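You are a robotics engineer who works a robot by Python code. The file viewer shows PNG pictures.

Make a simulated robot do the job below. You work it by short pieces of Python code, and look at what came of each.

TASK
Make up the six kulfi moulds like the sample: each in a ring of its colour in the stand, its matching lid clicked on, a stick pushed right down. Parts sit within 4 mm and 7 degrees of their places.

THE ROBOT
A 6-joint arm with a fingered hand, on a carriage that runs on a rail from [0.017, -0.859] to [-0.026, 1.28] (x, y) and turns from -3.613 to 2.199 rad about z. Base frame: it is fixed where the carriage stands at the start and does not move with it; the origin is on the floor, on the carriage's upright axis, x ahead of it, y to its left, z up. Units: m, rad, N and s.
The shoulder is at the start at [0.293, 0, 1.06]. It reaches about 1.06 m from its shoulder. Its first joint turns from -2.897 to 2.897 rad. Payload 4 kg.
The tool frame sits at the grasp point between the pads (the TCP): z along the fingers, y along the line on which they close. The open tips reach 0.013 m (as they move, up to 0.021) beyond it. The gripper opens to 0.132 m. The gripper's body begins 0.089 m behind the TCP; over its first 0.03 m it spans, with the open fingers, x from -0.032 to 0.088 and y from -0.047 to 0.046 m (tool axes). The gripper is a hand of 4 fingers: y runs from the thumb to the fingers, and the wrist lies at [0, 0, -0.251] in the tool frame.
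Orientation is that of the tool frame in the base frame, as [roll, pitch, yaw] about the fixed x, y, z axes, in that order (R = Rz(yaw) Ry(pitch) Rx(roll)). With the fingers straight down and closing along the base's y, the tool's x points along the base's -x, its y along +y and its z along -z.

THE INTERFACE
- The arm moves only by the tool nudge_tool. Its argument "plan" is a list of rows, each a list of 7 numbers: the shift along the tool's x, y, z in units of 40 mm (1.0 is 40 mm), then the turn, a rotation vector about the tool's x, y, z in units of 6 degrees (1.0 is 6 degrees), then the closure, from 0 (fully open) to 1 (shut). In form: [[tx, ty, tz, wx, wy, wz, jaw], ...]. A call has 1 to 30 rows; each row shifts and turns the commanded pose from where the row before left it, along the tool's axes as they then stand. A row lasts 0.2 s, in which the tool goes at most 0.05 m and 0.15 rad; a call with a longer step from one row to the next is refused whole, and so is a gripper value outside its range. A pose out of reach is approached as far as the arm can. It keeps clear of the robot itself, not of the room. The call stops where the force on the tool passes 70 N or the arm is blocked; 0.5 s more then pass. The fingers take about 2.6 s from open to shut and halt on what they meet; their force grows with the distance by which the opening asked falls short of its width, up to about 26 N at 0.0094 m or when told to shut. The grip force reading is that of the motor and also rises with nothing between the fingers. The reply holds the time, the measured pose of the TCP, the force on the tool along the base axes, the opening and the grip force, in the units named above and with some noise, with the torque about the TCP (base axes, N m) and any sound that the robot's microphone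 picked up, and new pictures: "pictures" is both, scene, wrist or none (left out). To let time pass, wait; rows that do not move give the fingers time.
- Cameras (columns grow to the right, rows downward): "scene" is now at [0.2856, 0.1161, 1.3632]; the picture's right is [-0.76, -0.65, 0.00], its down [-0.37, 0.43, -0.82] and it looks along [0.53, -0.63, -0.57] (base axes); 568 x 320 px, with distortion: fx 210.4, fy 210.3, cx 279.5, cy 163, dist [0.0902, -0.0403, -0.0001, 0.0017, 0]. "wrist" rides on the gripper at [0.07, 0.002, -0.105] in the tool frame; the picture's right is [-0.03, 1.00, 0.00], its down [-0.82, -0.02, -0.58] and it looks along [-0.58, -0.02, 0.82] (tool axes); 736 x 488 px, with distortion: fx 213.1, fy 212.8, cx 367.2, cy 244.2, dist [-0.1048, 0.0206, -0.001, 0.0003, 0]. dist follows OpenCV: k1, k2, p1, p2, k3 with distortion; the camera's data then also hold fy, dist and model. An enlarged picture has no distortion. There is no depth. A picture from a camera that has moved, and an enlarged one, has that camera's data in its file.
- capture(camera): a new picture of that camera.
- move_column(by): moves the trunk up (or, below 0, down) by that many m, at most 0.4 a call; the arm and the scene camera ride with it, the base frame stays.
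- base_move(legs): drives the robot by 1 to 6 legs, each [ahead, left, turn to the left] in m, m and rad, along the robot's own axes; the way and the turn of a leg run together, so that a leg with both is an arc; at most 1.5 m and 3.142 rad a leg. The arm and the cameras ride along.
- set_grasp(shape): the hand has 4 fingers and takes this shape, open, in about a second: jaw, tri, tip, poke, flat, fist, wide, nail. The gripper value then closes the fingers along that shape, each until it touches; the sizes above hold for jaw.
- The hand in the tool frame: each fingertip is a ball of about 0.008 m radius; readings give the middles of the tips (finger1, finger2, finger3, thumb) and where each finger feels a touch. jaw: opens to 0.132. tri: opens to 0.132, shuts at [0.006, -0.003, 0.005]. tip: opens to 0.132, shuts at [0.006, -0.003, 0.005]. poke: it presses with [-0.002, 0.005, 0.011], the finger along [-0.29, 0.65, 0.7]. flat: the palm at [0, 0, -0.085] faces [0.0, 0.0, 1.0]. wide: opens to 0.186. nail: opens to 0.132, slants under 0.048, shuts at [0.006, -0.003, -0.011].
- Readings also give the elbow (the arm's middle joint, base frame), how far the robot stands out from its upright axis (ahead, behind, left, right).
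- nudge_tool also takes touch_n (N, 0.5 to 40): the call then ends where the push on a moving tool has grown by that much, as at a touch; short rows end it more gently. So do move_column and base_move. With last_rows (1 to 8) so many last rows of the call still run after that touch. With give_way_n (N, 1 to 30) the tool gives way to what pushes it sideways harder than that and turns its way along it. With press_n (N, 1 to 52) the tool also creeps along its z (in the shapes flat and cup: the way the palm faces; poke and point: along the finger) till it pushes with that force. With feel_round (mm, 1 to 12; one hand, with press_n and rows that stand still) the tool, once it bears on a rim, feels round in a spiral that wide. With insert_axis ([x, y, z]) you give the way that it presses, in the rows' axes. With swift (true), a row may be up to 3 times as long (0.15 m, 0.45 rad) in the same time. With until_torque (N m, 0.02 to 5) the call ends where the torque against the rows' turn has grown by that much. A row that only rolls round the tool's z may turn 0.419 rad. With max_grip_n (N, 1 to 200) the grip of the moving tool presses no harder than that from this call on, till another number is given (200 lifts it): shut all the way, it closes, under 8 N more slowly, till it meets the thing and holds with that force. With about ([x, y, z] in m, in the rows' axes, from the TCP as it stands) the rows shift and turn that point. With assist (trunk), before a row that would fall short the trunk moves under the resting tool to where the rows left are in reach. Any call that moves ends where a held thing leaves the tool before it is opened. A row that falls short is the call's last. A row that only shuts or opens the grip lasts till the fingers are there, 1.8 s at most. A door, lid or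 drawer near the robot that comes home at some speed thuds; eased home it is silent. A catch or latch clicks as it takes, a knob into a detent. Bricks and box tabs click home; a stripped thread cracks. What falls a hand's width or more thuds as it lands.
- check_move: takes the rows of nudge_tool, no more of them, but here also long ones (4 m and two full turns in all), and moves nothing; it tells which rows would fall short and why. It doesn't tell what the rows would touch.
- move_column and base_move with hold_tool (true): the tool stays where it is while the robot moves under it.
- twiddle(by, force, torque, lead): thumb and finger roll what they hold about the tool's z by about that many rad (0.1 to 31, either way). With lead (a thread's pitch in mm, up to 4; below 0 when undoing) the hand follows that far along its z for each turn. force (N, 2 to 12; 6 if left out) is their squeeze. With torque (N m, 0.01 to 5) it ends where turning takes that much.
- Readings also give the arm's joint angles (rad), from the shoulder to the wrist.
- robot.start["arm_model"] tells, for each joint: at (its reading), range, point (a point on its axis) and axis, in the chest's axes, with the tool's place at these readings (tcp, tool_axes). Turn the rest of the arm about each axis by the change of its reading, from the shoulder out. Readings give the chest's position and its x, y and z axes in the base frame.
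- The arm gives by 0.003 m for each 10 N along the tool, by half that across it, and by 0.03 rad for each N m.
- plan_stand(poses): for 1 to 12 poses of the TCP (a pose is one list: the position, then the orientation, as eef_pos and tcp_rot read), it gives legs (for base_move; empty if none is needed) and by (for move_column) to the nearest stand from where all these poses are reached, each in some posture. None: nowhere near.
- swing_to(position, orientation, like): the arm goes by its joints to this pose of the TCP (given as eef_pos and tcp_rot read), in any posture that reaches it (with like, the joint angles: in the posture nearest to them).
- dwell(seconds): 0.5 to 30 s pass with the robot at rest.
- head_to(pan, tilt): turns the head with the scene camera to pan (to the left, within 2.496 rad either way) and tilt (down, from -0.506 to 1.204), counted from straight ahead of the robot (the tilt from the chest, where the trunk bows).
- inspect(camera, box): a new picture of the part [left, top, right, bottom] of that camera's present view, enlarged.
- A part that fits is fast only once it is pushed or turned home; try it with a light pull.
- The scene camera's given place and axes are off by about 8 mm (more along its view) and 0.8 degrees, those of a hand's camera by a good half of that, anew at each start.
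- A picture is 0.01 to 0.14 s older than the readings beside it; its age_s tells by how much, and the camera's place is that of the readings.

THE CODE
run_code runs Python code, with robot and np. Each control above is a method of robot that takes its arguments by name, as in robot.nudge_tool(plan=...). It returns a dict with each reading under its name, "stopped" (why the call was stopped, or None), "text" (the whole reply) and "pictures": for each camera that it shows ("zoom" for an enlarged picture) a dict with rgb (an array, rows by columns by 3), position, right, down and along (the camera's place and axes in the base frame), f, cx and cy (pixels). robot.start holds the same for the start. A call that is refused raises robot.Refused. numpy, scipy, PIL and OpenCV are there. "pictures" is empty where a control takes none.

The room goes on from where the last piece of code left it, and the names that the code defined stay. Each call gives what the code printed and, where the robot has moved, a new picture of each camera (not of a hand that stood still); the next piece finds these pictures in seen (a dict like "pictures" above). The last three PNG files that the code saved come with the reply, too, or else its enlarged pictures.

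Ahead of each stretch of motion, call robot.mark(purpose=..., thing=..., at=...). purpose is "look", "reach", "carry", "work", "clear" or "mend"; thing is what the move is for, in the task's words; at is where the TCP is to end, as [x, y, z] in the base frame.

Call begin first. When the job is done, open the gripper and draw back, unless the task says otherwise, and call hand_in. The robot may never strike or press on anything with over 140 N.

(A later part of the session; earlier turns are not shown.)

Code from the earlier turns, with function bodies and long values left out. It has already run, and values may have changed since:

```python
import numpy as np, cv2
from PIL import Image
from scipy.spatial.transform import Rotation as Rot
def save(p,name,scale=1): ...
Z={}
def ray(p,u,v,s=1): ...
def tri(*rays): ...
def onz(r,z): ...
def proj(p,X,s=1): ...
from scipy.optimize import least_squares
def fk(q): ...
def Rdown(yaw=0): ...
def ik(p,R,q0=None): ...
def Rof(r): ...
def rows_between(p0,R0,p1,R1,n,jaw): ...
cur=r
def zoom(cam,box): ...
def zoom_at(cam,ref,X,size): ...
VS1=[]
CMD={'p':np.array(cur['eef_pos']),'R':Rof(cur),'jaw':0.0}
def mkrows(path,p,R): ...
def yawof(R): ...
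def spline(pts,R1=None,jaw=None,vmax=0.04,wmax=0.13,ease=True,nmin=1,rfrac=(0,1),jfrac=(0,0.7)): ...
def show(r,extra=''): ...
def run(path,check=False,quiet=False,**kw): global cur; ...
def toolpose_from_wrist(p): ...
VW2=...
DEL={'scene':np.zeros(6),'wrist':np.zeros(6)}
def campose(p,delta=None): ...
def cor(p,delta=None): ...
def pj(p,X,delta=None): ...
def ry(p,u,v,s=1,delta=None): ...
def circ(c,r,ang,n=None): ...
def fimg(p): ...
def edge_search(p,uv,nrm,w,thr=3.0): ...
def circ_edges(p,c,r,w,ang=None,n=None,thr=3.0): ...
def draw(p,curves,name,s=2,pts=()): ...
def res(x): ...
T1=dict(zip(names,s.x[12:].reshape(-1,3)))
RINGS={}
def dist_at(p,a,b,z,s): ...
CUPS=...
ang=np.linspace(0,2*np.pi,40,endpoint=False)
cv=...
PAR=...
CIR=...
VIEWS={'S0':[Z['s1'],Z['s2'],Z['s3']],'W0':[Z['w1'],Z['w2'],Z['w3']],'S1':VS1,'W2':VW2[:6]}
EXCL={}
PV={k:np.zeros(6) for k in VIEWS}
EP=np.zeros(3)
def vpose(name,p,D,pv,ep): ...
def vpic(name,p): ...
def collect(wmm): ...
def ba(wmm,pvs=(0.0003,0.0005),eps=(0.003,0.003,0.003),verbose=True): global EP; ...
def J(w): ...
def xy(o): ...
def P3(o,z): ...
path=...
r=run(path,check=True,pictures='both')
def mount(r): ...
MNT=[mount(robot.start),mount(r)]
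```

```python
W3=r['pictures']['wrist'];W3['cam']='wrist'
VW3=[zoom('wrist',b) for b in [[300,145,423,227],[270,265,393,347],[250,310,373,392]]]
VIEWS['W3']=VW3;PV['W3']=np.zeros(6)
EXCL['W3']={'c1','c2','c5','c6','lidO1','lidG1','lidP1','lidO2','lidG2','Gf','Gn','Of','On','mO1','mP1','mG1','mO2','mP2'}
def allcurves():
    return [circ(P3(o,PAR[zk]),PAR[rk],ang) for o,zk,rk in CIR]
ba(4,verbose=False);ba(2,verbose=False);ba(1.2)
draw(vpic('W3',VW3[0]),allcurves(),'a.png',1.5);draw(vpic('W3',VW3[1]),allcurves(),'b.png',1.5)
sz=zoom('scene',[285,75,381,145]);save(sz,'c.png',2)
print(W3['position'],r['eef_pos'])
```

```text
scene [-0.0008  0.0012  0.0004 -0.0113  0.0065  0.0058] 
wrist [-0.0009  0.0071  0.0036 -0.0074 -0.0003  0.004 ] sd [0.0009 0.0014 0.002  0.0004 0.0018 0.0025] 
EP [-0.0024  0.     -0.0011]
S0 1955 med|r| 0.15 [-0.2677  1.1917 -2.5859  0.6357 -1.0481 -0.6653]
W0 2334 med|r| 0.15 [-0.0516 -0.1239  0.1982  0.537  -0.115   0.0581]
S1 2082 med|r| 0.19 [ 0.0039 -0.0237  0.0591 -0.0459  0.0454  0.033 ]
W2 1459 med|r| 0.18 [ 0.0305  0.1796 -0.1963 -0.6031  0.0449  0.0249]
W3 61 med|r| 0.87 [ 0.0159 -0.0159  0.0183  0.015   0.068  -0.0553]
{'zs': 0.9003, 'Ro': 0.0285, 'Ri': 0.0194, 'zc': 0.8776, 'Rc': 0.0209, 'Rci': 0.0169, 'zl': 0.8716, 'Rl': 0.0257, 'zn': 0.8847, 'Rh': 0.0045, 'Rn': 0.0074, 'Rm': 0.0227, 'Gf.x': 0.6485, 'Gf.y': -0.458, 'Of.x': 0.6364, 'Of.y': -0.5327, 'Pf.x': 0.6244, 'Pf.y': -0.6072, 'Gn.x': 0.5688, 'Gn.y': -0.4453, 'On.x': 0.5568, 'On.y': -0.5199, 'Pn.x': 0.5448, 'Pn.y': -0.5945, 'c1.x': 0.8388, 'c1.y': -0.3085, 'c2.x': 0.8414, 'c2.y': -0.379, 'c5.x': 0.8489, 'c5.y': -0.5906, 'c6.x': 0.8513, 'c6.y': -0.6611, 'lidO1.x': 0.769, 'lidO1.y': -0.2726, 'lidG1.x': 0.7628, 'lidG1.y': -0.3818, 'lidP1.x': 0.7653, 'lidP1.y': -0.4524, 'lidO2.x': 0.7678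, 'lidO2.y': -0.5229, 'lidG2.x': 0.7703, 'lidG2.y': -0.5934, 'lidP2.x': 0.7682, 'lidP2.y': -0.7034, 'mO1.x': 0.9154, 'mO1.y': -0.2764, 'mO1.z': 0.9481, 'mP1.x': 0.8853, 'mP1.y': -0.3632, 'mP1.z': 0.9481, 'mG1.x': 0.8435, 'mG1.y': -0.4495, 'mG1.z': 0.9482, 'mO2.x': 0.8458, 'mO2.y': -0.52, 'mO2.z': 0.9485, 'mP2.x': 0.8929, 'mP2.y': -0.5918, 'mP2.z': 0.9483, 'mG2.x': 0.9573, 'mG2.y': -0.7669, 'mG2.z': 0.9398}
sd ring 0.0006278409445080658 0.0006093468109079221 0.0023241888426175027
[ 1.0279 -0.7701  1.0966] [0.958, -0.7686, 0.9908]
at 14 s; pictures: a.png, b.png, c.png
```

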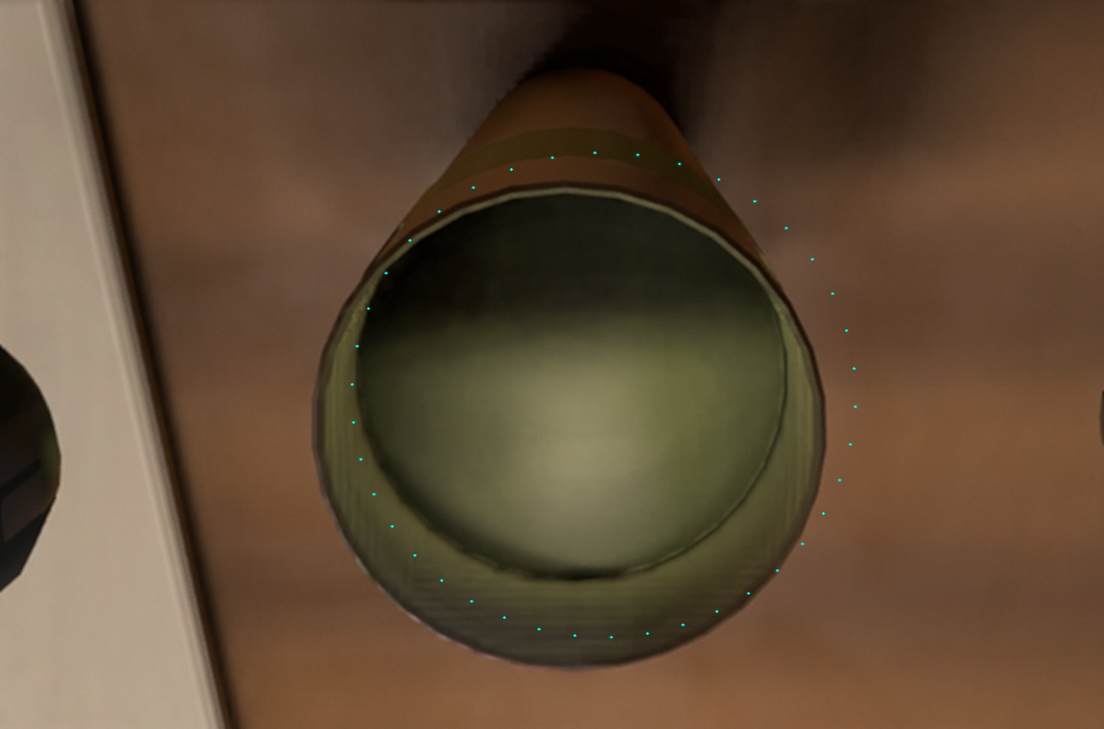

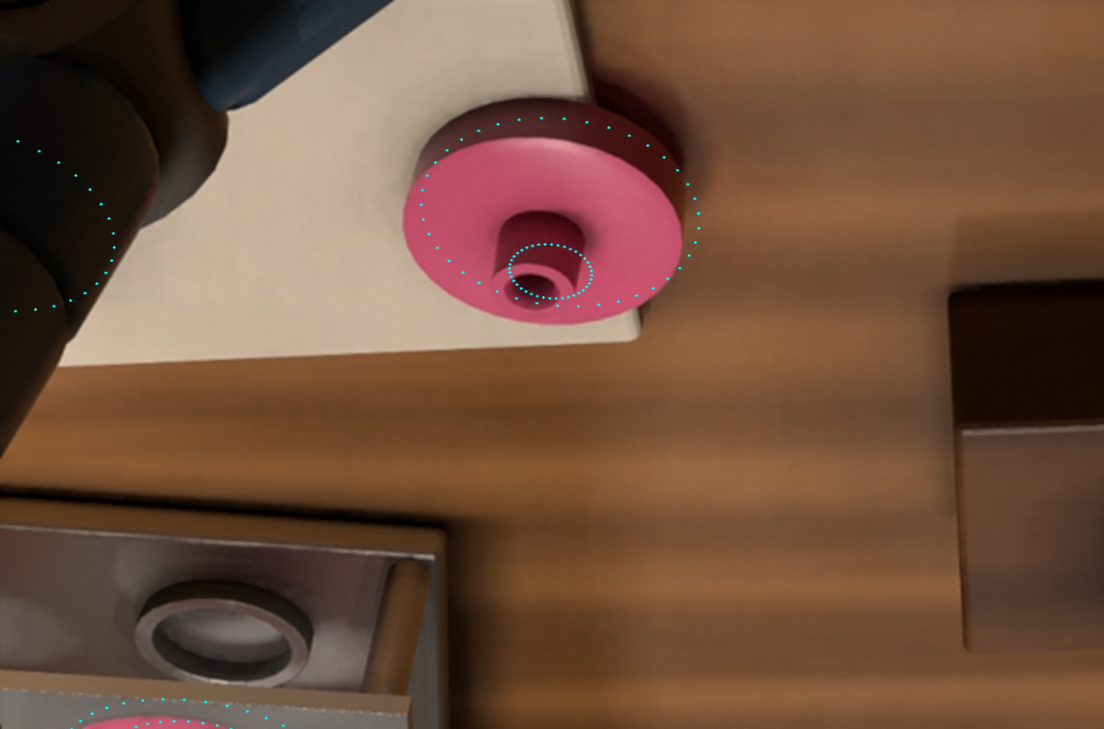

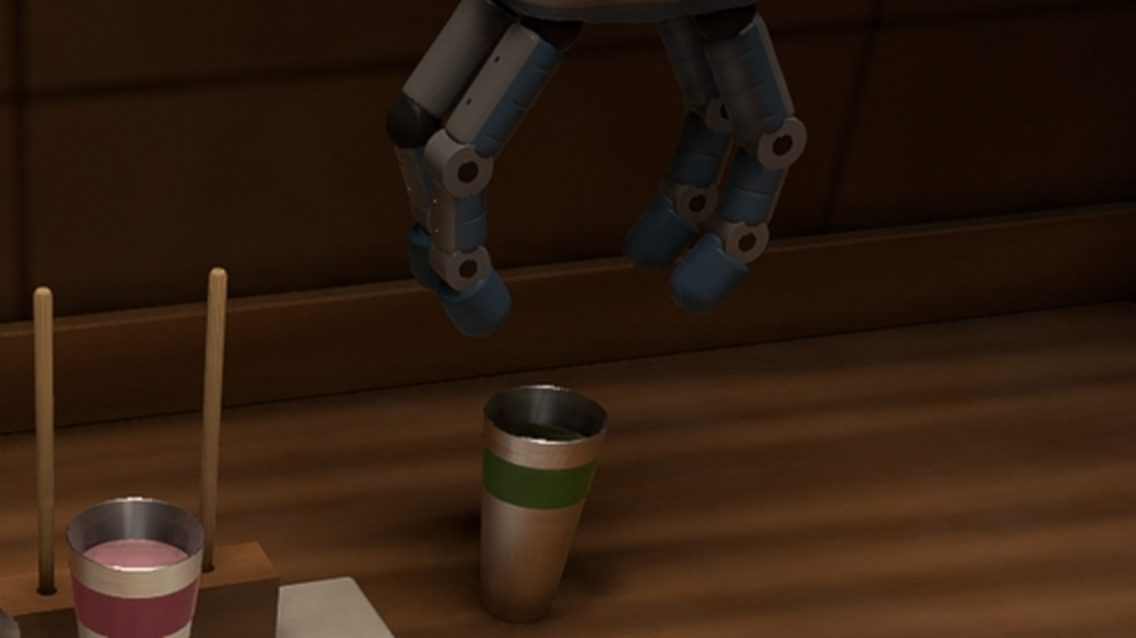

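```python
def seed(name,obs,sig=(0.003,0.003)):
    def f(x):
        PV[name]=x;o=[]
        for p,X,u,v,s in obs:
            o.append(pj(vpic(name,p),X)[0]-((np.array([u,v])+.5)/s-.5))
        return np.r_[np.concatenate(o),x[:3]/sig[0]*.3,x[3:]/sig[1]*.3]
    s=least_squares(f,np.zeros(6),x_scale=0.001);PV[name]=s.x;print('seed',s.x*1000,s.fun[:-6])
seed('W3',[(VW3[0],P3('mG2',PAR['mG2.z']),569,428,1.5),(VW3[1],P3('lidP2',PAR['zn']),533,291,1.5)])
pv0=PV['W3'].copy()
ba(2,verbose=False,pvs=(0.002,0.002));ba(1.2,pvs=(0.002,0.002))
ba(1.2)
draw(vpic('W3',VW3[0]),allcurves(),'a.png',1.5);draw(vpic('W3',VW3[2]),allcurves(),'b.png',1.5)
```

```text
seed [ 3.2344 -1.7285  3.5766  2.1803 -1.6702  2.6149] [ 0.0234  0.0143 -0.0384 -0.0335]
scene [ 0.0004  0.0015 -0.     -0.0111  0.0051  0.0045] 
wrist [-0.0006  0.0064  0.0043 -0.0072  0.0009  0.0027] sd [0.0018 0.0019 0.0025 0.0012 0.0024 0.0031] 
EP [-0.0016 -0.0009 -0.0006]
S0 1947 med|r| 0.14 [ 0.599   0.6841 -0.9873  0.2959 -0.3116 -0.1984]
W0 2327 med|r| 0.15 [-0.9023  0.7575 -0.1504  0.61   -0.8008  0.4368]
S1 2095 med|r| 0.18 [-0.5521 -0.5227  0.987  -0.5744  0.3425  0.2696]
W2 1469 med|r| 0.17 [-0.2804  1.627  -0.247  -1.076   0.167   0.2079]
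W3 237 med|r| 0.21 [ 1.0271 -0.7889  1.4755 -0.3349  0.7353 -0.3498]
{'zs': 0.9015, 'Ro': 0.0284, 'Ri': 0.0194, 'zc': 0.8789, 'Rc': 0.0208, 'Rci': 0.0168, 'zl': 0.873, 'Rl': 0.0256, 'zn': 0.8859, 'Rh': 0.0045, 'Rn': 0.0074, 'Rm': 0.0226, 'Gf.x': 0.6476, 'Gf.y': -0.4584, 'Of.x': 0.6358, 'Of.y': -0.5328, 'Pf.x': 0.6239, 'Pf.y': -0.6071, 'Gn.x': 0.5683, 'Gn.y': -0.4458, 'On.x': 0.5564, 'On.y': -0.5201, 'Pn.x': 0.5446, 'Pn.y': -0.5945, 'c1.x': 0.837, 'c1.y': -0.3091, 'c2.x': 0.8397, 'c2.y': -0.3794, 'c5.x': 0.8475, 'c5.y': -0.5901, 'c6.x': 0.85, 'c6.y': -0.6603, 'lidO1.x': 0.7674, 'lidO1.y': -0.2734, 'lidG1.x': 0.7614, 'lidG1.y': -0.3823, 'lidP1.x': 0.764, 'lidP1.y': -0.4526, 'lidO2.x': 0.7666, 'lidO2.y': -0.5228, 'lidG2.x': 0.7692, 'lidG2.y': -0.5931, 'lidP2.x': 0.7673, 'lidP2.y': -0.7027, 'mO1.x': 0.9133, 'mO1.y': -0.2771, 'mO1.z': 0.949, 'mP1.x': 0.8833, 'mP1.y': -0.3636, 'mP1.z': 0.9491, 'mG1.x': 0.8419, 'mG1.y': -0.4496, 'mG1.z': 0.9493, 'mO2.x': 0.8442, 'mO2.y': -0.5198, 'mO2.z': 0.9495, 'mP2.x': 0.8914, 'mP2.y': -0.5913, 'mP2.z': 0.9493, 'mG2.x': 0.9556, 'mG2.y': -0.7656, 'mG2.z': 0.9408}
sd ring 0.0012786282204787854 0.0012542253828994195 0.0024368869947965356
scene [ 0.      0.0006  0.0042 -0.0116  0.0062  0.0057] 
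wrist [-0.0005  0.0089  0.0069 -0.007   0.0001  0.0037] sd [0.0009 0.0014 0.002  0.0004 0.0018 0.0025] 
EP [ 0.0002 -0.0026 -0.0012]
S0 1958 med|r| 0.15 [ 1.4587  0.9406 -0.7496  0.4588 -0.6994 -1.0008]
W0 2326 med|r| 0.15 [-0.0238 -0.1115  0.2346  0.5004 -0.1761  0.0195]
S1 2092 med|r| 0.18 [-0.0327 -0.0195  0.0273 -0.0416  0.035   0.0422]
W2 1453 med|r| 0.17 [ 0.018   0.4118 -0.5506 -1.0108 -0.2242  0.2429]
W3 240 med|r| 0.25 [ 0.0029 -0.2506  0.3549  0.4618  0.4012 -0.2365]
{'zs': 0.9031, 'Ro': 0.0281, 'Ri': 0.0192, 'zc': 0.8806, 'Rc': 0.0207, 'Rci': 0.0167, 'zl': 0.8747, 'Rl': 0.0254, 'zn': 0.8876, 'Rh': 0.0045, 'Rn': 0.0073, 'Rm': 0.0224, 'Gf.x': 0.6477, 'Gf.y': -0.4593, 'Of.x': 0.6359, 'Of.y': -0.533, 'Pf.x': 0.624, 'Pf.y': -0.6067, 'Gn.x': 0.5691, 'Gn.y': -0.4467, 'On.x': 0.5573, 'On.y': -0.5204, 'Pn.x': 0.5454, 'Pn.y': -0.5941, 'c1.x': 0.8358, 'c1.y': -0.3115, 'c2.x': 0.8383, 'c2.y': -0.3812, 'c5.x': 0.8457, 'c5.y': -0.5901, 'c6.x': 0.8481, 'c6.y': -0.6598, 'lidO1.x': 0.7668, 'lidO1.y': -0.2761, 'lidG1.x': 0.7607, 'lidG1.y': -0.384, 'lidP1.x': 0.7632, 'lidP1.y': -0.4537, 'lidO2.x': 0.7656, 'lidO2.y': -0.5233, 'lidG2.x': 0.7681, 'lidG2.y': -0.593, 'lidP2.x': 0.766, 'lidP2.y': -0.7016, 'mO1.x': 0.9116, 'mO1.y': -0.2798, 'mO1.z': 0.9501, 'mP1.x': 0.8816, 'mP1.y': -0.3656, 'mP1.z': 0.9502, 'mG1.x': 0.8403, 'mG1.y': -0.4508, 'mG1.z': 0.9505, 'mO2.x': 0.8426, 'mO2.y': -0.5204, 'mO2.z': 0.9507, 'mP2.x': 0.8892, 'mP2.y': -0.5914, 'mP2.z': 0.9504, 'mG2.x': 0.9527, 'mG2.y': -0.7643, 'mG2.z': 0.942}
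sd ring 0.0005642200035968177 0.0006001302416018504 0.0023198909796033913
at 14 s; pictures: a.png, b.png
```

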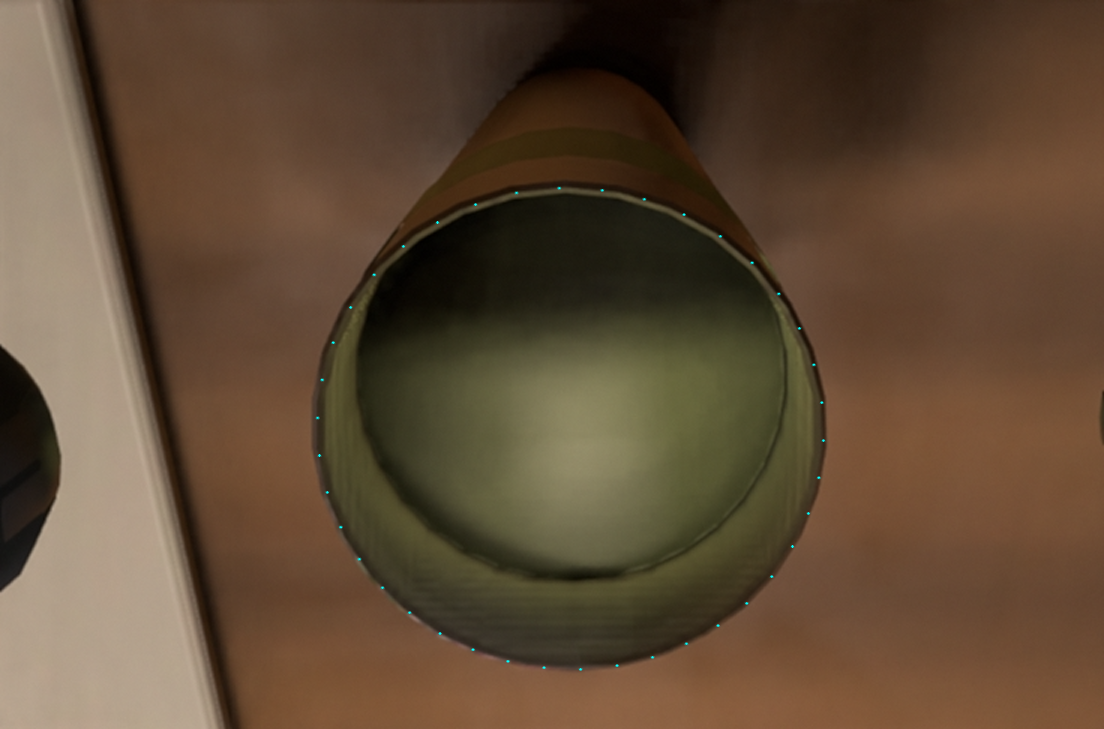

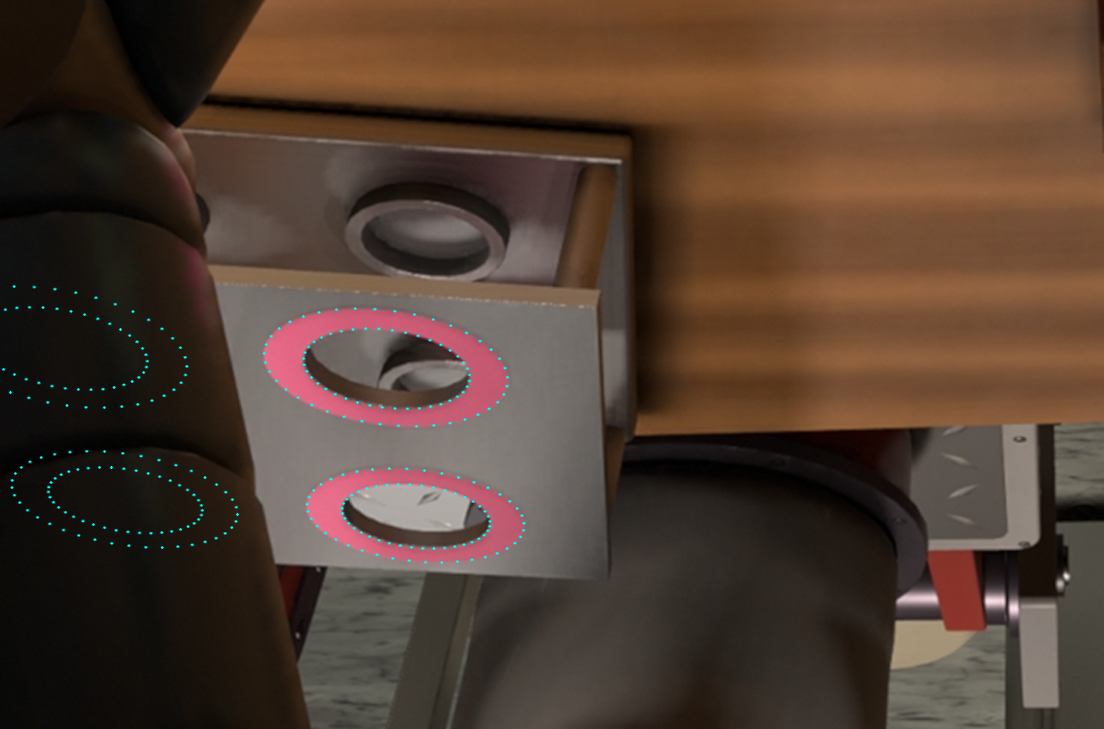

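```python
MP=np.array([0.07,0.002,-0.105]); MR=np.mean([m[1] for m in MNT],0);U,_,Vt=np.linalg.svd(MR);MR=U@Vt
def toolpose(p):
    "tool pose implied by the wrist camera's given pose"
    o,Rc=campose(p,np.zeros(6)); R=Rc@MR.T; return o-R@MP,R
def sphere_out(p,c,rad,n=24):
    o,_=campose(p); d=c-o; L=np.linalg.norm(d); d/=L
    return circ(c-d*rad**2/L,rad*np.sqrt(1-(rad/L)**2),np.linspace(0,2*np.pi,n,endpoint=False),d)
FT3=zoom('wrist',[245,150,495,290]); FT3L=zoom('wrist',[225,160,335,290]);FT3R=zoom('wrist',[400,155,510,285])
tp,tR=toolpose(W3);print(tp)
tips=[tp+tR@np.array(t) for t in r['fingertips']]
im1=draw(FT3,[sphere_out(FT3,t,0.008) for t in tips],None,1.5)
q=dict(FT3);q['cam']='none'
im2=draw(q,[sphere_out(q,t,0.008) for t in tips],None,1.5)
Image.fromarray(im1).save('a.png');Image.fromarray(im2).save('b.png')
q=vpic('S1',sz);draw(q,[sphere_out(q,t,0.008) for t in tips],'c.png',2);
```

```text
[ 0.9576 -0.7677  0.9918]
at 14 s; pictures: a.png, b.png, c.png
```

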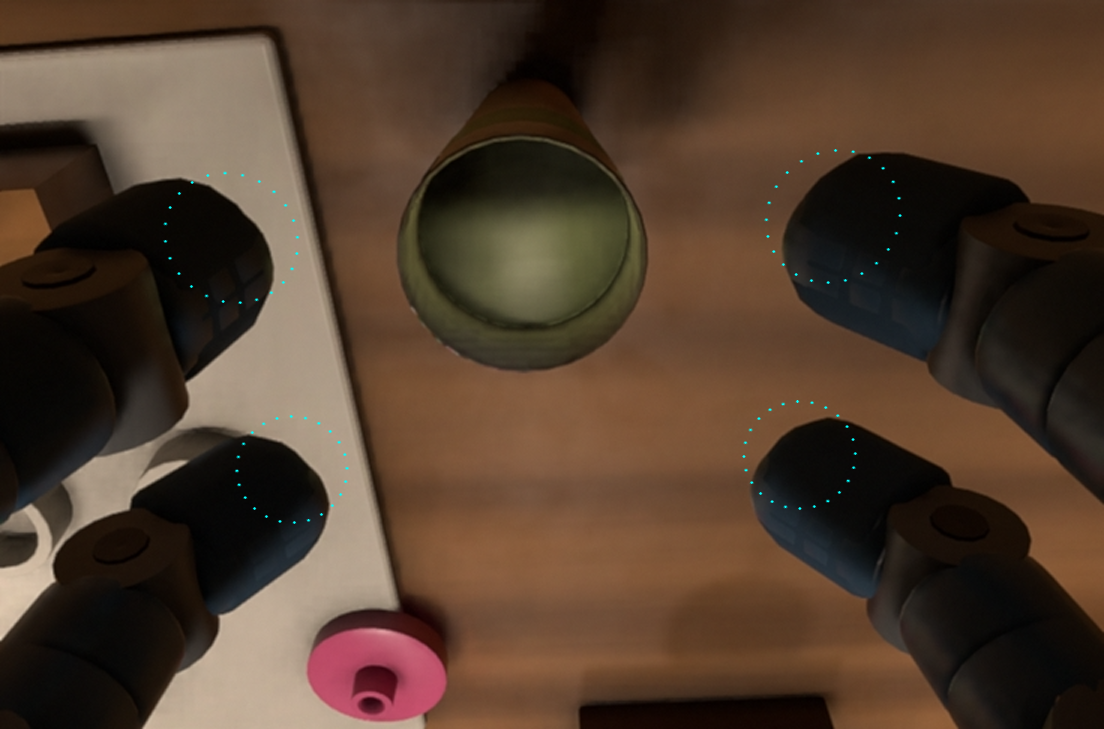

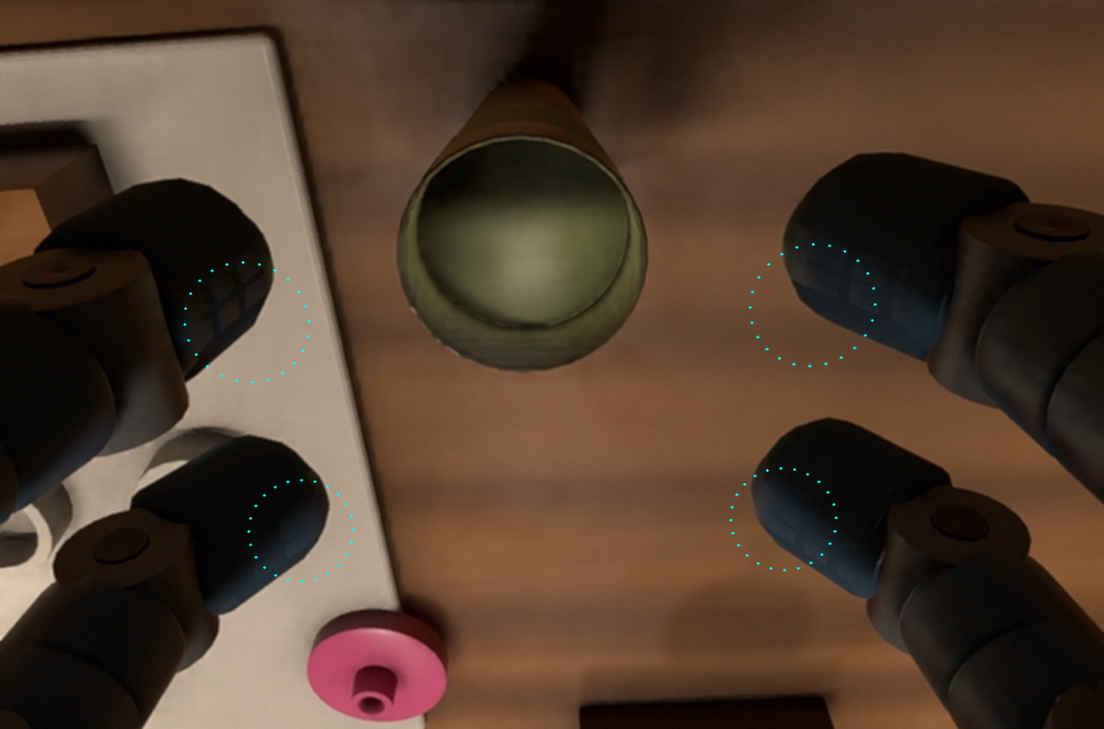

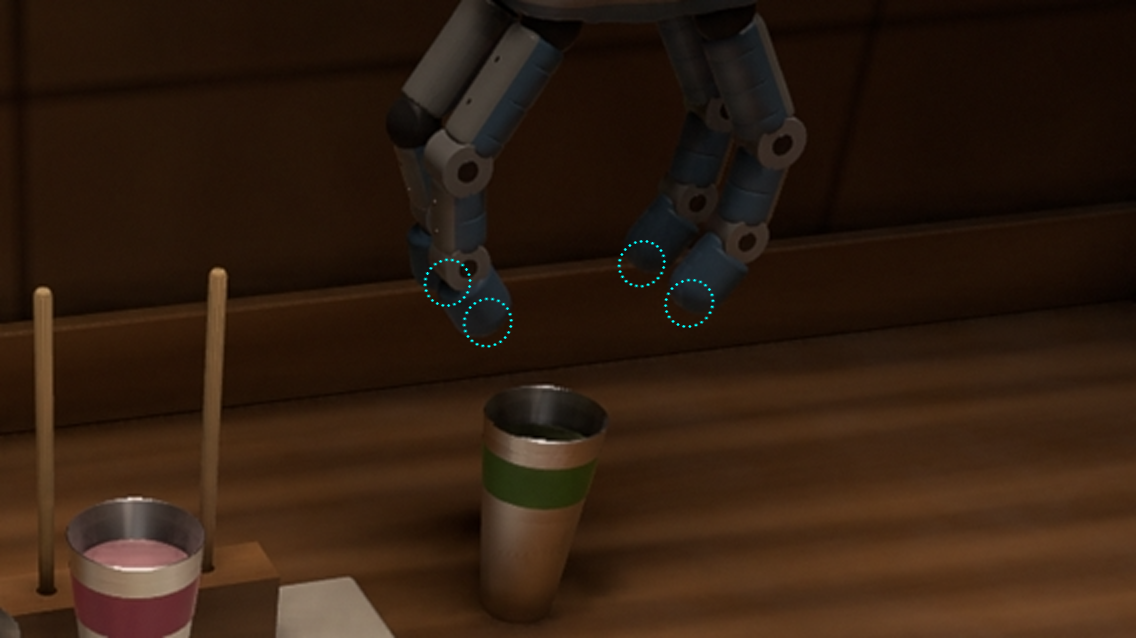

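```python
import inspect as _i
DCON=[('Gf','Pf',0.150),('Gn','Pn',0.150),('Gf','Gn',0.08),('Of','On',0.08),('Pf','Pn',0.08),('c1','c6',0.35)]
def ba(wmm,pvs=(0.0005,0.0007),eps=(0.003,0.003,0.003),verbose=True,dsig=0.0002):
    global EP
    M=collect(wmm); keys=list(PAR); vn=list(VIEWS); ki={k:i for i,k in enumerate(keys)}
    pics=[];pidx={}
    for m in M:
        if id(m[1]) not in pidx: pidx[id(m[1])]=len(pics);pics.append((m[0],m[1]))
    rep=lambda f:np.concatenate([np.full(len(m[5]),f(m)) for m in M])
    ip=rep(lambda m:pidx[id(m[1])]);ix=rep(lambda m:ki[m[2]+'.x']);iy=rep(lambda m:ki[m[2]+'.y']);iz=rep(lambda m:ki[m[3]]);ir=rep(lambda m:ki[m[4]])
    A=np.concatenate([m[5] for m in M]);E=np.concatenate([m[6] for m in M]);N=np.concatenate([m[7] for m in M])
    F=np.array([p['f'] for _,p in pics])[ip];C=np.array([[p['cx'],p['cy']] for _,p in pics])[ip]
    iv=np.array([vn.index(n) for n,_ in pics])[ip]
    rp={n:VIEWS[n][0] for n in vn};nk=len(keys);xp=np.array([PAR[k] for k in keys]);nd=len(A)
    def data(x):
        D={'scene':x[nk:nk+6],'wrist':x[nk+6:nk+12]};ep=x[nk+12:nk+15];pv=x[nk+15:].reshape(-1,6)
        ps=[vpose(n,rp[n],D,pv[i],ep) for i,n in enumerate(vn)]
        O=np.array([a for a,b in ps])[iv];R=np.array([b for a,b in ps])[iv]
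        X=np.stack([x[ix]+x[ir]*np.cos(A),x[iy]+x[ir]*np.sin(A),x[iz]],1)-O
        c=np.einsum('nij,ni->nj',R,X);uv=c[:,:2]/c[:,2:]*F[:,None]+C
        dc=[(np.hypot(x[ki[a+'.x']]-x[ki[b+'.x']],x[ki[a+'.y']]-x[ki[b+'.y']])-d)/dsig for a,b,d in DCON]
        return np.r_[((uv-E)*N).sum(1),dc]
    x=np.r_[xp,DEL['scene'],DEL['wrist'],EP,np.concatenate([PV[n] for n in vn])]
    mu=np.r_[xp,np.zeros(len(x)-nk)]
    sg=np.r_[np.full(nk,0.01),[0.007]*3,[0.01]*3,[0.006]*3,[0.007]*3,eps,np.concatenate([[pvs[0]]*3+[pvs[1]]*3 if n!='S0' else [0.002]*3+[0.003]*3 for n in vn])]
    for it in range(6):
        r0=data(x);Jm=np.stack([(data(x+np.eye(len(x))[i]*1e-6)-r0)/1e-6 for i in range(len(x))],1)
        w=1/(1+(r0/0.6)**2)/1.5**2;w[nd:]=1
        Hh=Jm.T@(Jm*w[:,None])+np.diag(1/sg**2);g=Jm.T@(w*r0)+(x-mu)/sg**2
        x=x-np.linalg.solve(Hh,g)
    sd=np.sqrt(np.diag(np.linalg.inv(Hh)))
    for k in keys: PAR[k]=x[ki[k]]
    DEL['scene']=x[nk:nk+6];DEL['wrist']=x[nk+6:nk+12];EP=x[nk+12:nk+15]
    for i,n in enumerate(vn): PV[n]=x[nk+15+6*i:nk+21+6*i]
    if verbose:
        r0=data(x)
        print('scene',DEL['scene'],'\nwrist',DEL['wrist'],'sd',sd[nk+6:nk+12],'\nEP',EP,'dcon',r0[nd:]*dsig*1000)
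        for i,n in enumerate(vn): print(n,(iv==i).sum(),'med|r|',round(np.median(abs(r0[:nd][iv==i])),2),PV[n]*1000)
        print({k:round(float(v),4) for k,v in PAR.items()}); print('sd ring',sd[ki['Of.x']],sd[ki['Of.y']],sd[ki['zs']])
ba(1.2,verbose=False);ba(1.2)
# mould profile
q=vpic('S1',sz);c=xy('mG2');zt=PAR['mG2.z']
draw(q,[circ(np.r_[c,zt],0.0225,ang),circ(np.r_[c,zt-0.088],0.015,ang),circ(np.r_[c,zt-0.010],0.0217,ang),circ(np.r_[c,zt-0.028],0.0201,ang)],'c.png',2);
```

```text
scene [-0.0005  0.0005  0.0013 -0.0114  0.0067  0.0059] 
wrist [ 0.0002  0.009   0.0051 -0.007   0.      0.004 ] sd [0.001  0.0016 0.0022 0.0005 0.002  0.0027] 
EP [-0.0017 -0.0019 -0.0014] dcon [-0.0764 -0.0478 -0.0099  0.0033 -0.0002  0.0121]
S0 1954 med|r| 0.15 [ 0.4388  0.6383 -0.8373  0.5295 -1.0982 -0.8956]
W0 2313 med|r| 0.15 [-0.0856 -0.0189  0.0577  0.3532 -0.3945 -0.065 ]
S1 2090 med|r| 0.18 [-0.03   -0.0374  0.0591 -0.0848  0.0925  0.0776]
W2 1453 med|r| 0.17 [ 0.0422  0.562  -0.6442 -1.0296 -0.1371  0.3349]
W3 235 med|r| 0.24 [ 0.0447 -0.4808  0.6223  0.6061  0.532  -0.2298]
{'zs': 0.9033, 'Ro': 0.0283, 'Ri': 0.0193, 'zc': 0.8807, 'Rc': 0.0208, 'Rci': 0.0167, 'zl': 0.8748, 'Rl': 0.0255, 'zn': 0.8878, 'Rh': 0.0045, 'Rn': 0.0073, 'Rm': 0.0225, 'Gf.x': 0.6471, 'Gf.y': -0.4586, 'Of.x': 0.6352, 'Of.y': -0.5326, 'Pf.x': 0.6232, 'Pf.y': -0.6066, 'Gn.x': 0.5681, 'Gn.y': -0.4459, 'On.x': 0.5562, 'On.y': -0.5199, 'Pn.x': 0.5442, 'Pn.y': -0.5939, 'c1.x': 0.836, 'c1.y': -0.3103, 'c2.x': 0.8385, 'c2.y': -0.3802, 'c5.x': 0.8459, 'c5.y': -0.5901, 'c6.x': 0.8483, 'c6.y': -0.6601, 'lidO1.x': 0.7668, 'lidO1.y': -0.2746, 'lidG1.x': 0.7606, 'lidG1.y': -0.383, 'lidP1.x': 0.7631, 'lidP1.y': -0.453, 'lidO2.x': 0.7655, 'lidO2.y': -0.523, 'lidG2.x': 0.768, 'lidG2.y': -0.5929, 'lidP2.x': 0.7658, 'lidP2.y':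 -0.7021, 'mO1.x': 0.9121, 'mO1.y': -0.2785, 'mO1.z': 0.9506, 'mP1.x': 0.882, 'mP1.y': -0.3646, 'mP1.z': 0.9507, 'mG1.x': 0.8406, 'mG1.y': -0.4502, 'mG1.z': 0.9509, 'mO2.x': 0.8428, 'mO2.y': -0.5201, 'mO2.z': 0.9511, 'mP2.x': 0.8895, 'mP2.y': -0.5913, 'mP2.z': 0.9509, 'mG2.x': 0.9533, 'mG2.y': -0.7651, 'mG2.z': 0.9424}
sd ring 0.0005714107517951969 0.0006863391350394715 0.002597171891913386
at 14 s; pictures: c.png
```

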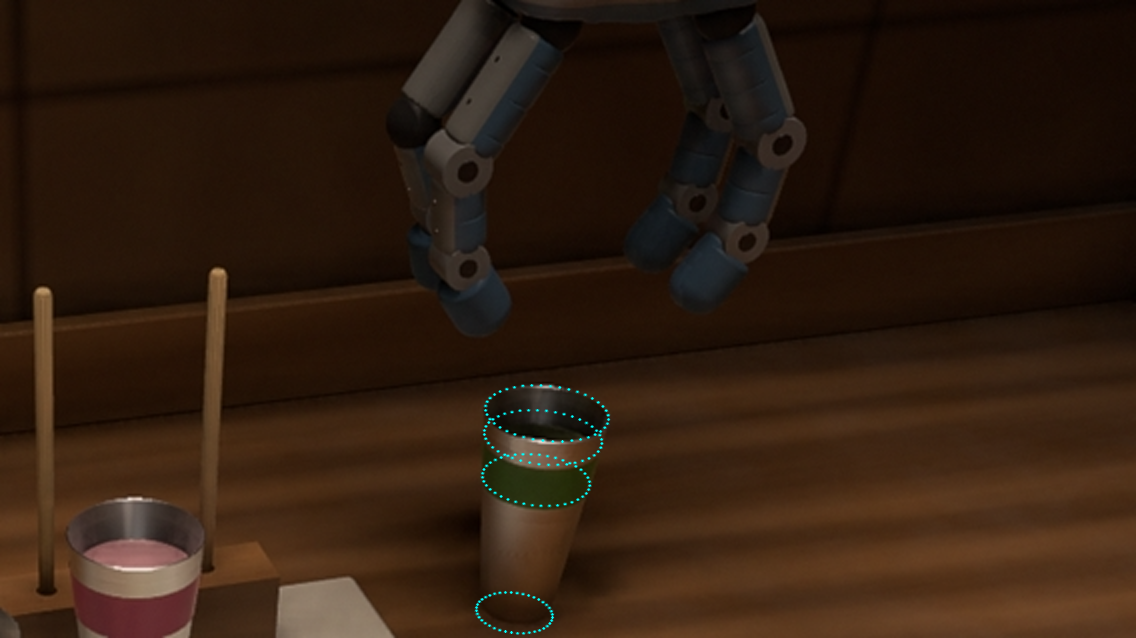

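```python
def wristpic(r):
    p=r['pictures']['wrist'];p['cam']='wrist';return p
def sync(r=None,rot=False):
    r=r or cur
    p=wristpic(r) if 'wrist' in r.get('pictures',{}) else None
    if p is None:
        p=robot.capture(camera='wrist')['pictures']['wrist'];p['cam']='wrist'
    tp,tR=toolpose(p);e=(tp-CMD['p'])*1000
    print('  cam-implied tcp',tp,'vs cmd mm',np.round(e,1),'rot',np.round(np.degrees(Rot.from_matrix(tR@CMD['R'].T).as_rotvec()),2))
    CMD['p']=tp
    if rot: CMD['R']=tR
    return p
def hold(jaw,n=1): return [(CMD['p'].copy(),CMD['R'],jaw)]*n
sync(r)
g=P3('mG2',PAR['mG2.z']-0.009)
robot.mark(purpose='reach',thing='green kulfi mould',at=list(g))
path=spline([g+[0,0,0.03],g],vmax=0.02)
path+=[(g,CMD['R'],1.0)]
r=run(path,max_grip_n=14,pictures='both');print(r['fingertips']);MNT.append(mount(r))
wp=sync(r)
a=zoom('wrist',[245,150,495,316]);save(a,'a.png',1.5)
b=zoom('scene',[285,85,381,150]);save(b,'b.png',2)
```

```text
cam-implied tcp [ 0.9576 -0.7677  0.9918] vs cmd mm [-0.6 -0.2 -3.2] rot [ 0.13  0.19 -0.15]
t=17.9 pos=[ 0.9542 -0.7657  0.9338] err_mm=[ 0.9 -0.6  0.4] rot_err=[ 0.03  0.17 -0.06] F=[-0.2, -0.7, 1.0] M=[-0.02, -0.02, 0.0] w=0.0001 gf=14.1 stop=None 
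   > joints allow a turn about the tool's z of: [1.571, -4.363]
[[0.0178, 0.0063, 0.005], [-0.0178, 0.0058, 0.0051], [-0.018, -0.0059, 0.0055], [0.0175, -0.0038, 0.0058]]
  cam-implied tcp [ 0.9526 -0.7663  0.9337] vs cmd mm [-0.7 -1.2  0.3] rot [ 0.04  0.17 -0.17]
at 18 s; pictures: scene, wrist, a.png, b.png
```

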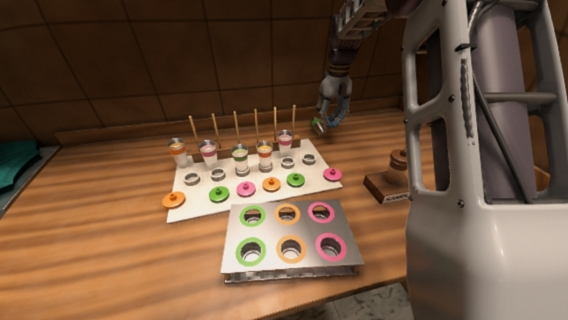

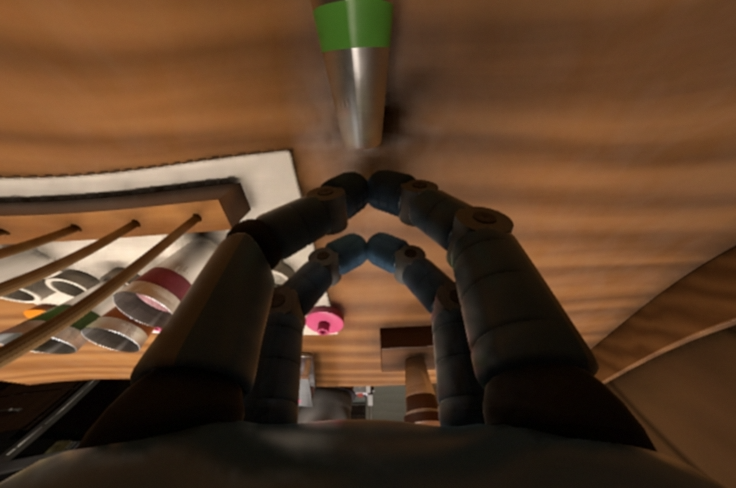

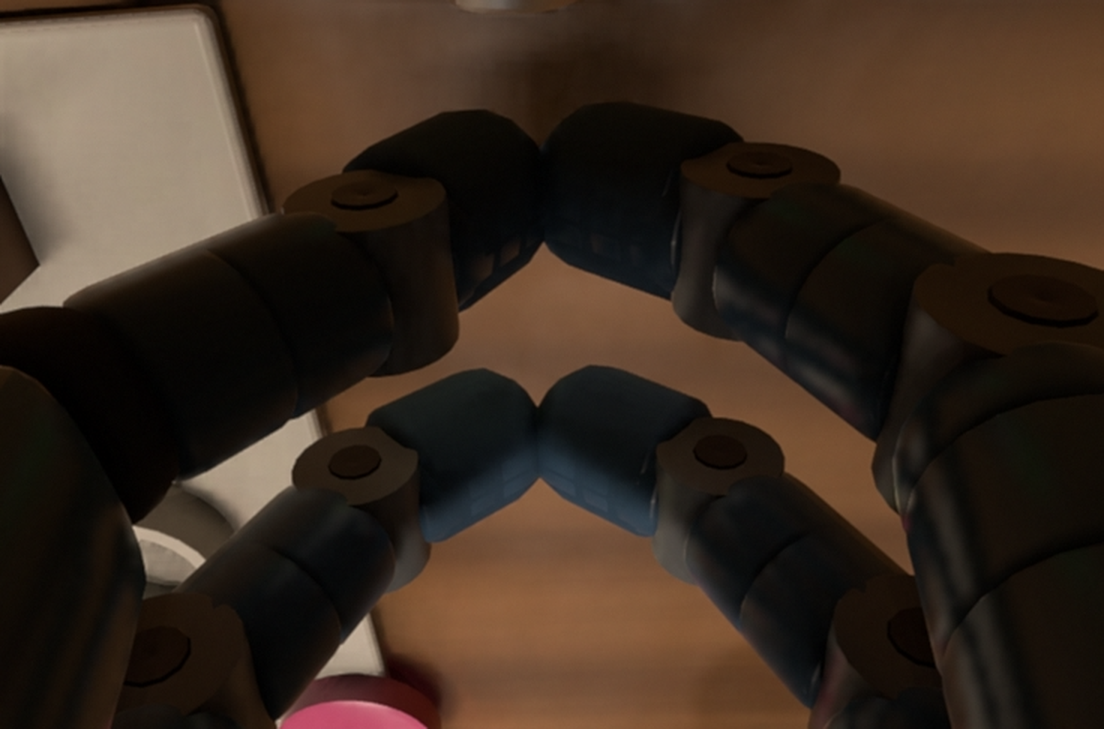

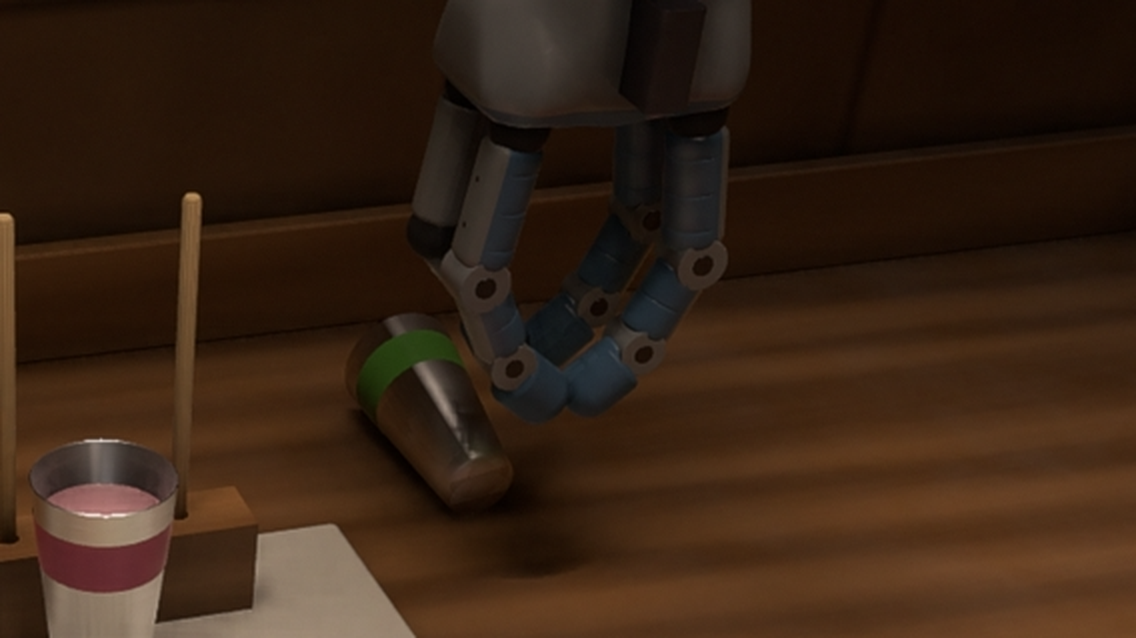

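```python
print(r['text'])
a=zoom('wrist',[250,0,490,160]);save(a,'a.png',1.5)
b=zoom('scene',[280,100,376,154])
im=np.clip((b['rgb']/255.)**0.6*255,0,255).astype(np.uint8);save(im,'b.png',2)
print(len(path),[np.round(p[0],4) for p in path])
```

```text
clock: 17.9
eef_pos: [0.9542, -0.7657, 0.9338]
tcp_rot: [-3.141, 0.003, -0.001]
force: [-0.2, -0.7, 1.0]
moment: [-0.02, -0.02, 0.0]
width: 0.0001
grip_force: 14.1
shape: jaw
fingertips: [[0.0178, 0.0063, 0.005], [-0.0178, 0.0058, 0.0051], [-0.018, -0.0059, 0.0055], [0.0175, -0.0038, 0.0058]]
joint angles: [0.208, 0.635, 0.0, 1.342, 0.002, 1.166, 1.349]
elbow: [0.6021, -0.6866, 1.2991]
joints allow a turn about the tool's z of: [1.571, -4.363]
trunk travel left (down, up): [-0.295, 0.333]
robot x, y, heading: [0.0137, -0.6193, -0.013]
stands out: [1.039, 0.3, 2.131, 0.477]
chest position: [0.3252, -0.6229, 0.9821]
chest axes: [[0.9999, -0.0172, 0.0], [0.0172, 0.9999, 0.0], [0.0, 0.0, 1.0]]
head pan, tilt: [-0.199, 0.658]
6 [array([ 0.9561, -0.7668,  0.9853]), array([ 0.9537, -0.7653,  0.9705]), array([ 0.9533, -0.7651,  0.952 ]), array([ 0.9533, -0.7651,  0.9385]), array([ 0.9533, -0.7651,  0.9334]), array([ 0.9533, -0.7651,  0.9334])]
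at 18 s; pictures: a.png, b.png
```

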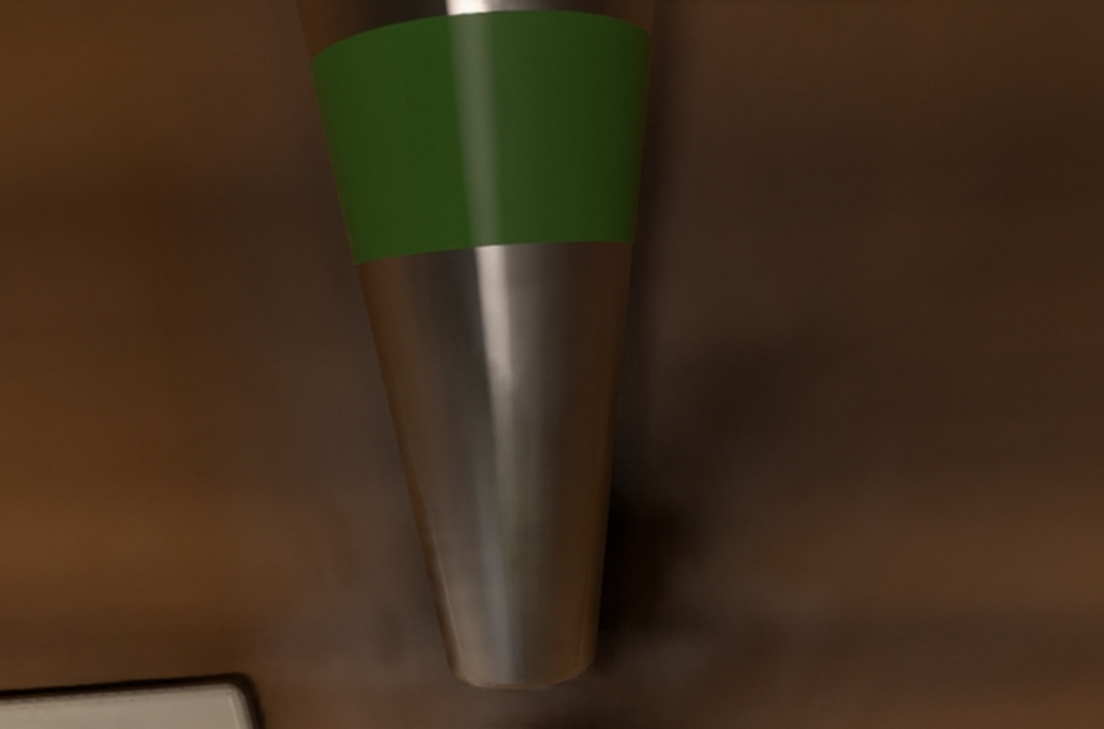

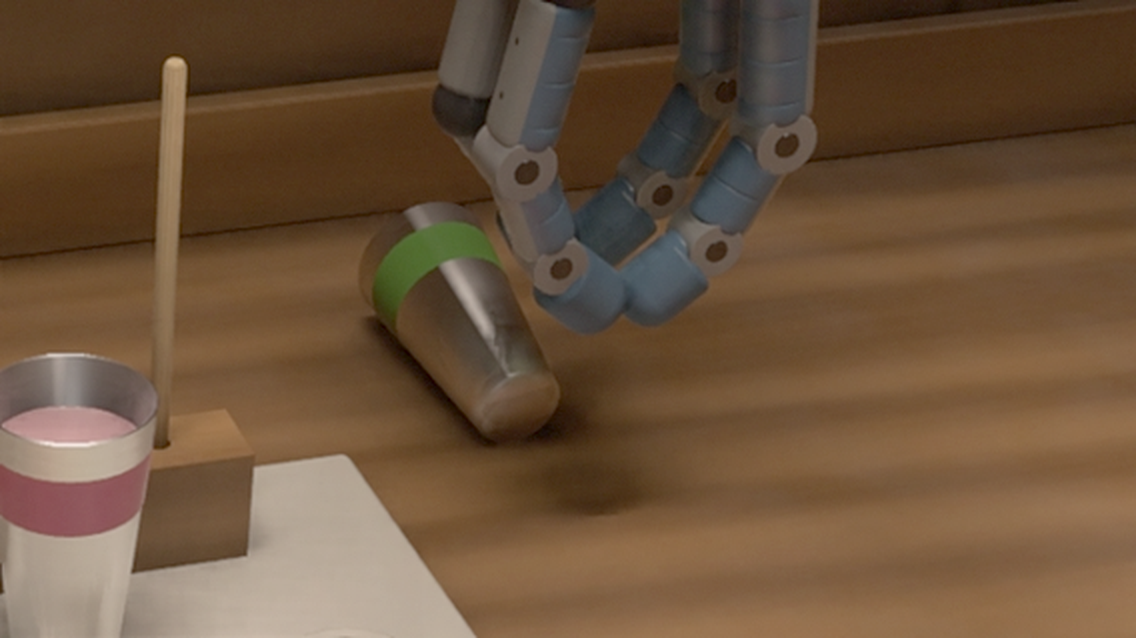

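```python
def pick_circle(q,c0,pts,s):
    "fit z and r of a horizontal circle with known xy through picked pixels"
    def f(x):
        o=[]
        for u,v in pts:
            X=onz(ry(q,u,v,s),x[0]); o.append(np.linalg.norm(X[:2]-c0)-x[1])
        return o
    return least_squares(f,[0.88,0.015]).x
def fit_zr(qs,c,z,r,a0,a1,w=5):
    x=np.array([z,r])
    for it in range(3):
        D=[(q,)+circ_edges(q,np.r_[c,x[0]],x[1],w if it==0 else 3,np.radians(np.linspace(a0,a1,40)),thr=2) for q in qs]
        f=lambda x:np.concatenate([((pj(q,circ(np.r_[c,x[0]],x[1],a))-e)*n).sum(1) for q,a,e,n in D if len(a)])
        x=least_squares(f,x,loss='cauchy',f_scale=0.6,x_scale=0.001).x
    return x
q=vpic('S1',VS1[4]); q0=vpic('S0',Z['s1'])
for m in ['mO1','mP1']:
    zt=PAR[m+'.z']
    for nm,dz,rr_ in [('band top',0.010,0.0216),('band bot',0.028,0.0198),('bottom',0.084,0.0145)]:
        x=fit_zr([q,q0],xy(m),zt-dz,rr_,100,250); print(m,nm,zt-x[0],x)
for c in ['c1','c2']: print(c,'base',fit_zr([q,q0],xy(c),0.866,0.0208,100,250))
for l in ['lidG1','lidP1','lidO2','lidG2']:
    qs=[vpic('S1',Z['t_mid']),q0]
    print(l,'bottom',fit_zr(qs,xy(l),0.865,0.0255,110,240,w=2))
q3=vpic('W3',VW3[2])
print('seat top outer',fit_zr([q3],xy('Pf'),0.871,0.0185,-150,150,w=8),'seat base',fit_zr([q3],xy('Pf'),0.866,0.0185,-70,70,w=4))
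cv=[circ(P3('Pf',z),r_,ang) for z,r_ in[(0.871,0.0185),(0.866,0.0185),(0.871,0.015)]]
draw(q3,cv,'a.png',1.5)
cv=[circ(P3(m,PAR[m+'.z']-dz),r_,ang) for m in ['mO1','mP1'] for dz,r_ in[(0,0.0225),(0.010,0.0216),(0.028,0.0198),(0.084,0.0145)]]
draw(q,cv,'b.png',2);
```

```text
mO1 band top 0.0116138525794528 [0.939  0.0221]
mO1 band bot 0.02928479001824258 [0.9213 0.0204]
mO1 bottom 0.08554090554045679 [0.8651 0.0145]
mP1 band top 0.011790340032286073 [0.9389 0.0219]
mP1 band bot 0.02934085929964403 [0.9213 0.0204]
mP1 bottom 0.08430701785221262 [0.8664 0.0158]
c1 base [0.8651 0.021 ]
c2 base [0.865  0.0209]
lidG1 bottom [0.8653 0.0254]
lidP1 bottom [0.8655 0.0255]
lidO2 bottom [0.8654 0.0253]
lidG2 bottom [0.8654 0.0253]
seat top outer [0.8706 0.0179] seat base [0.8671 0.0199]
at 18 s; pictures: a.png, b.png
```

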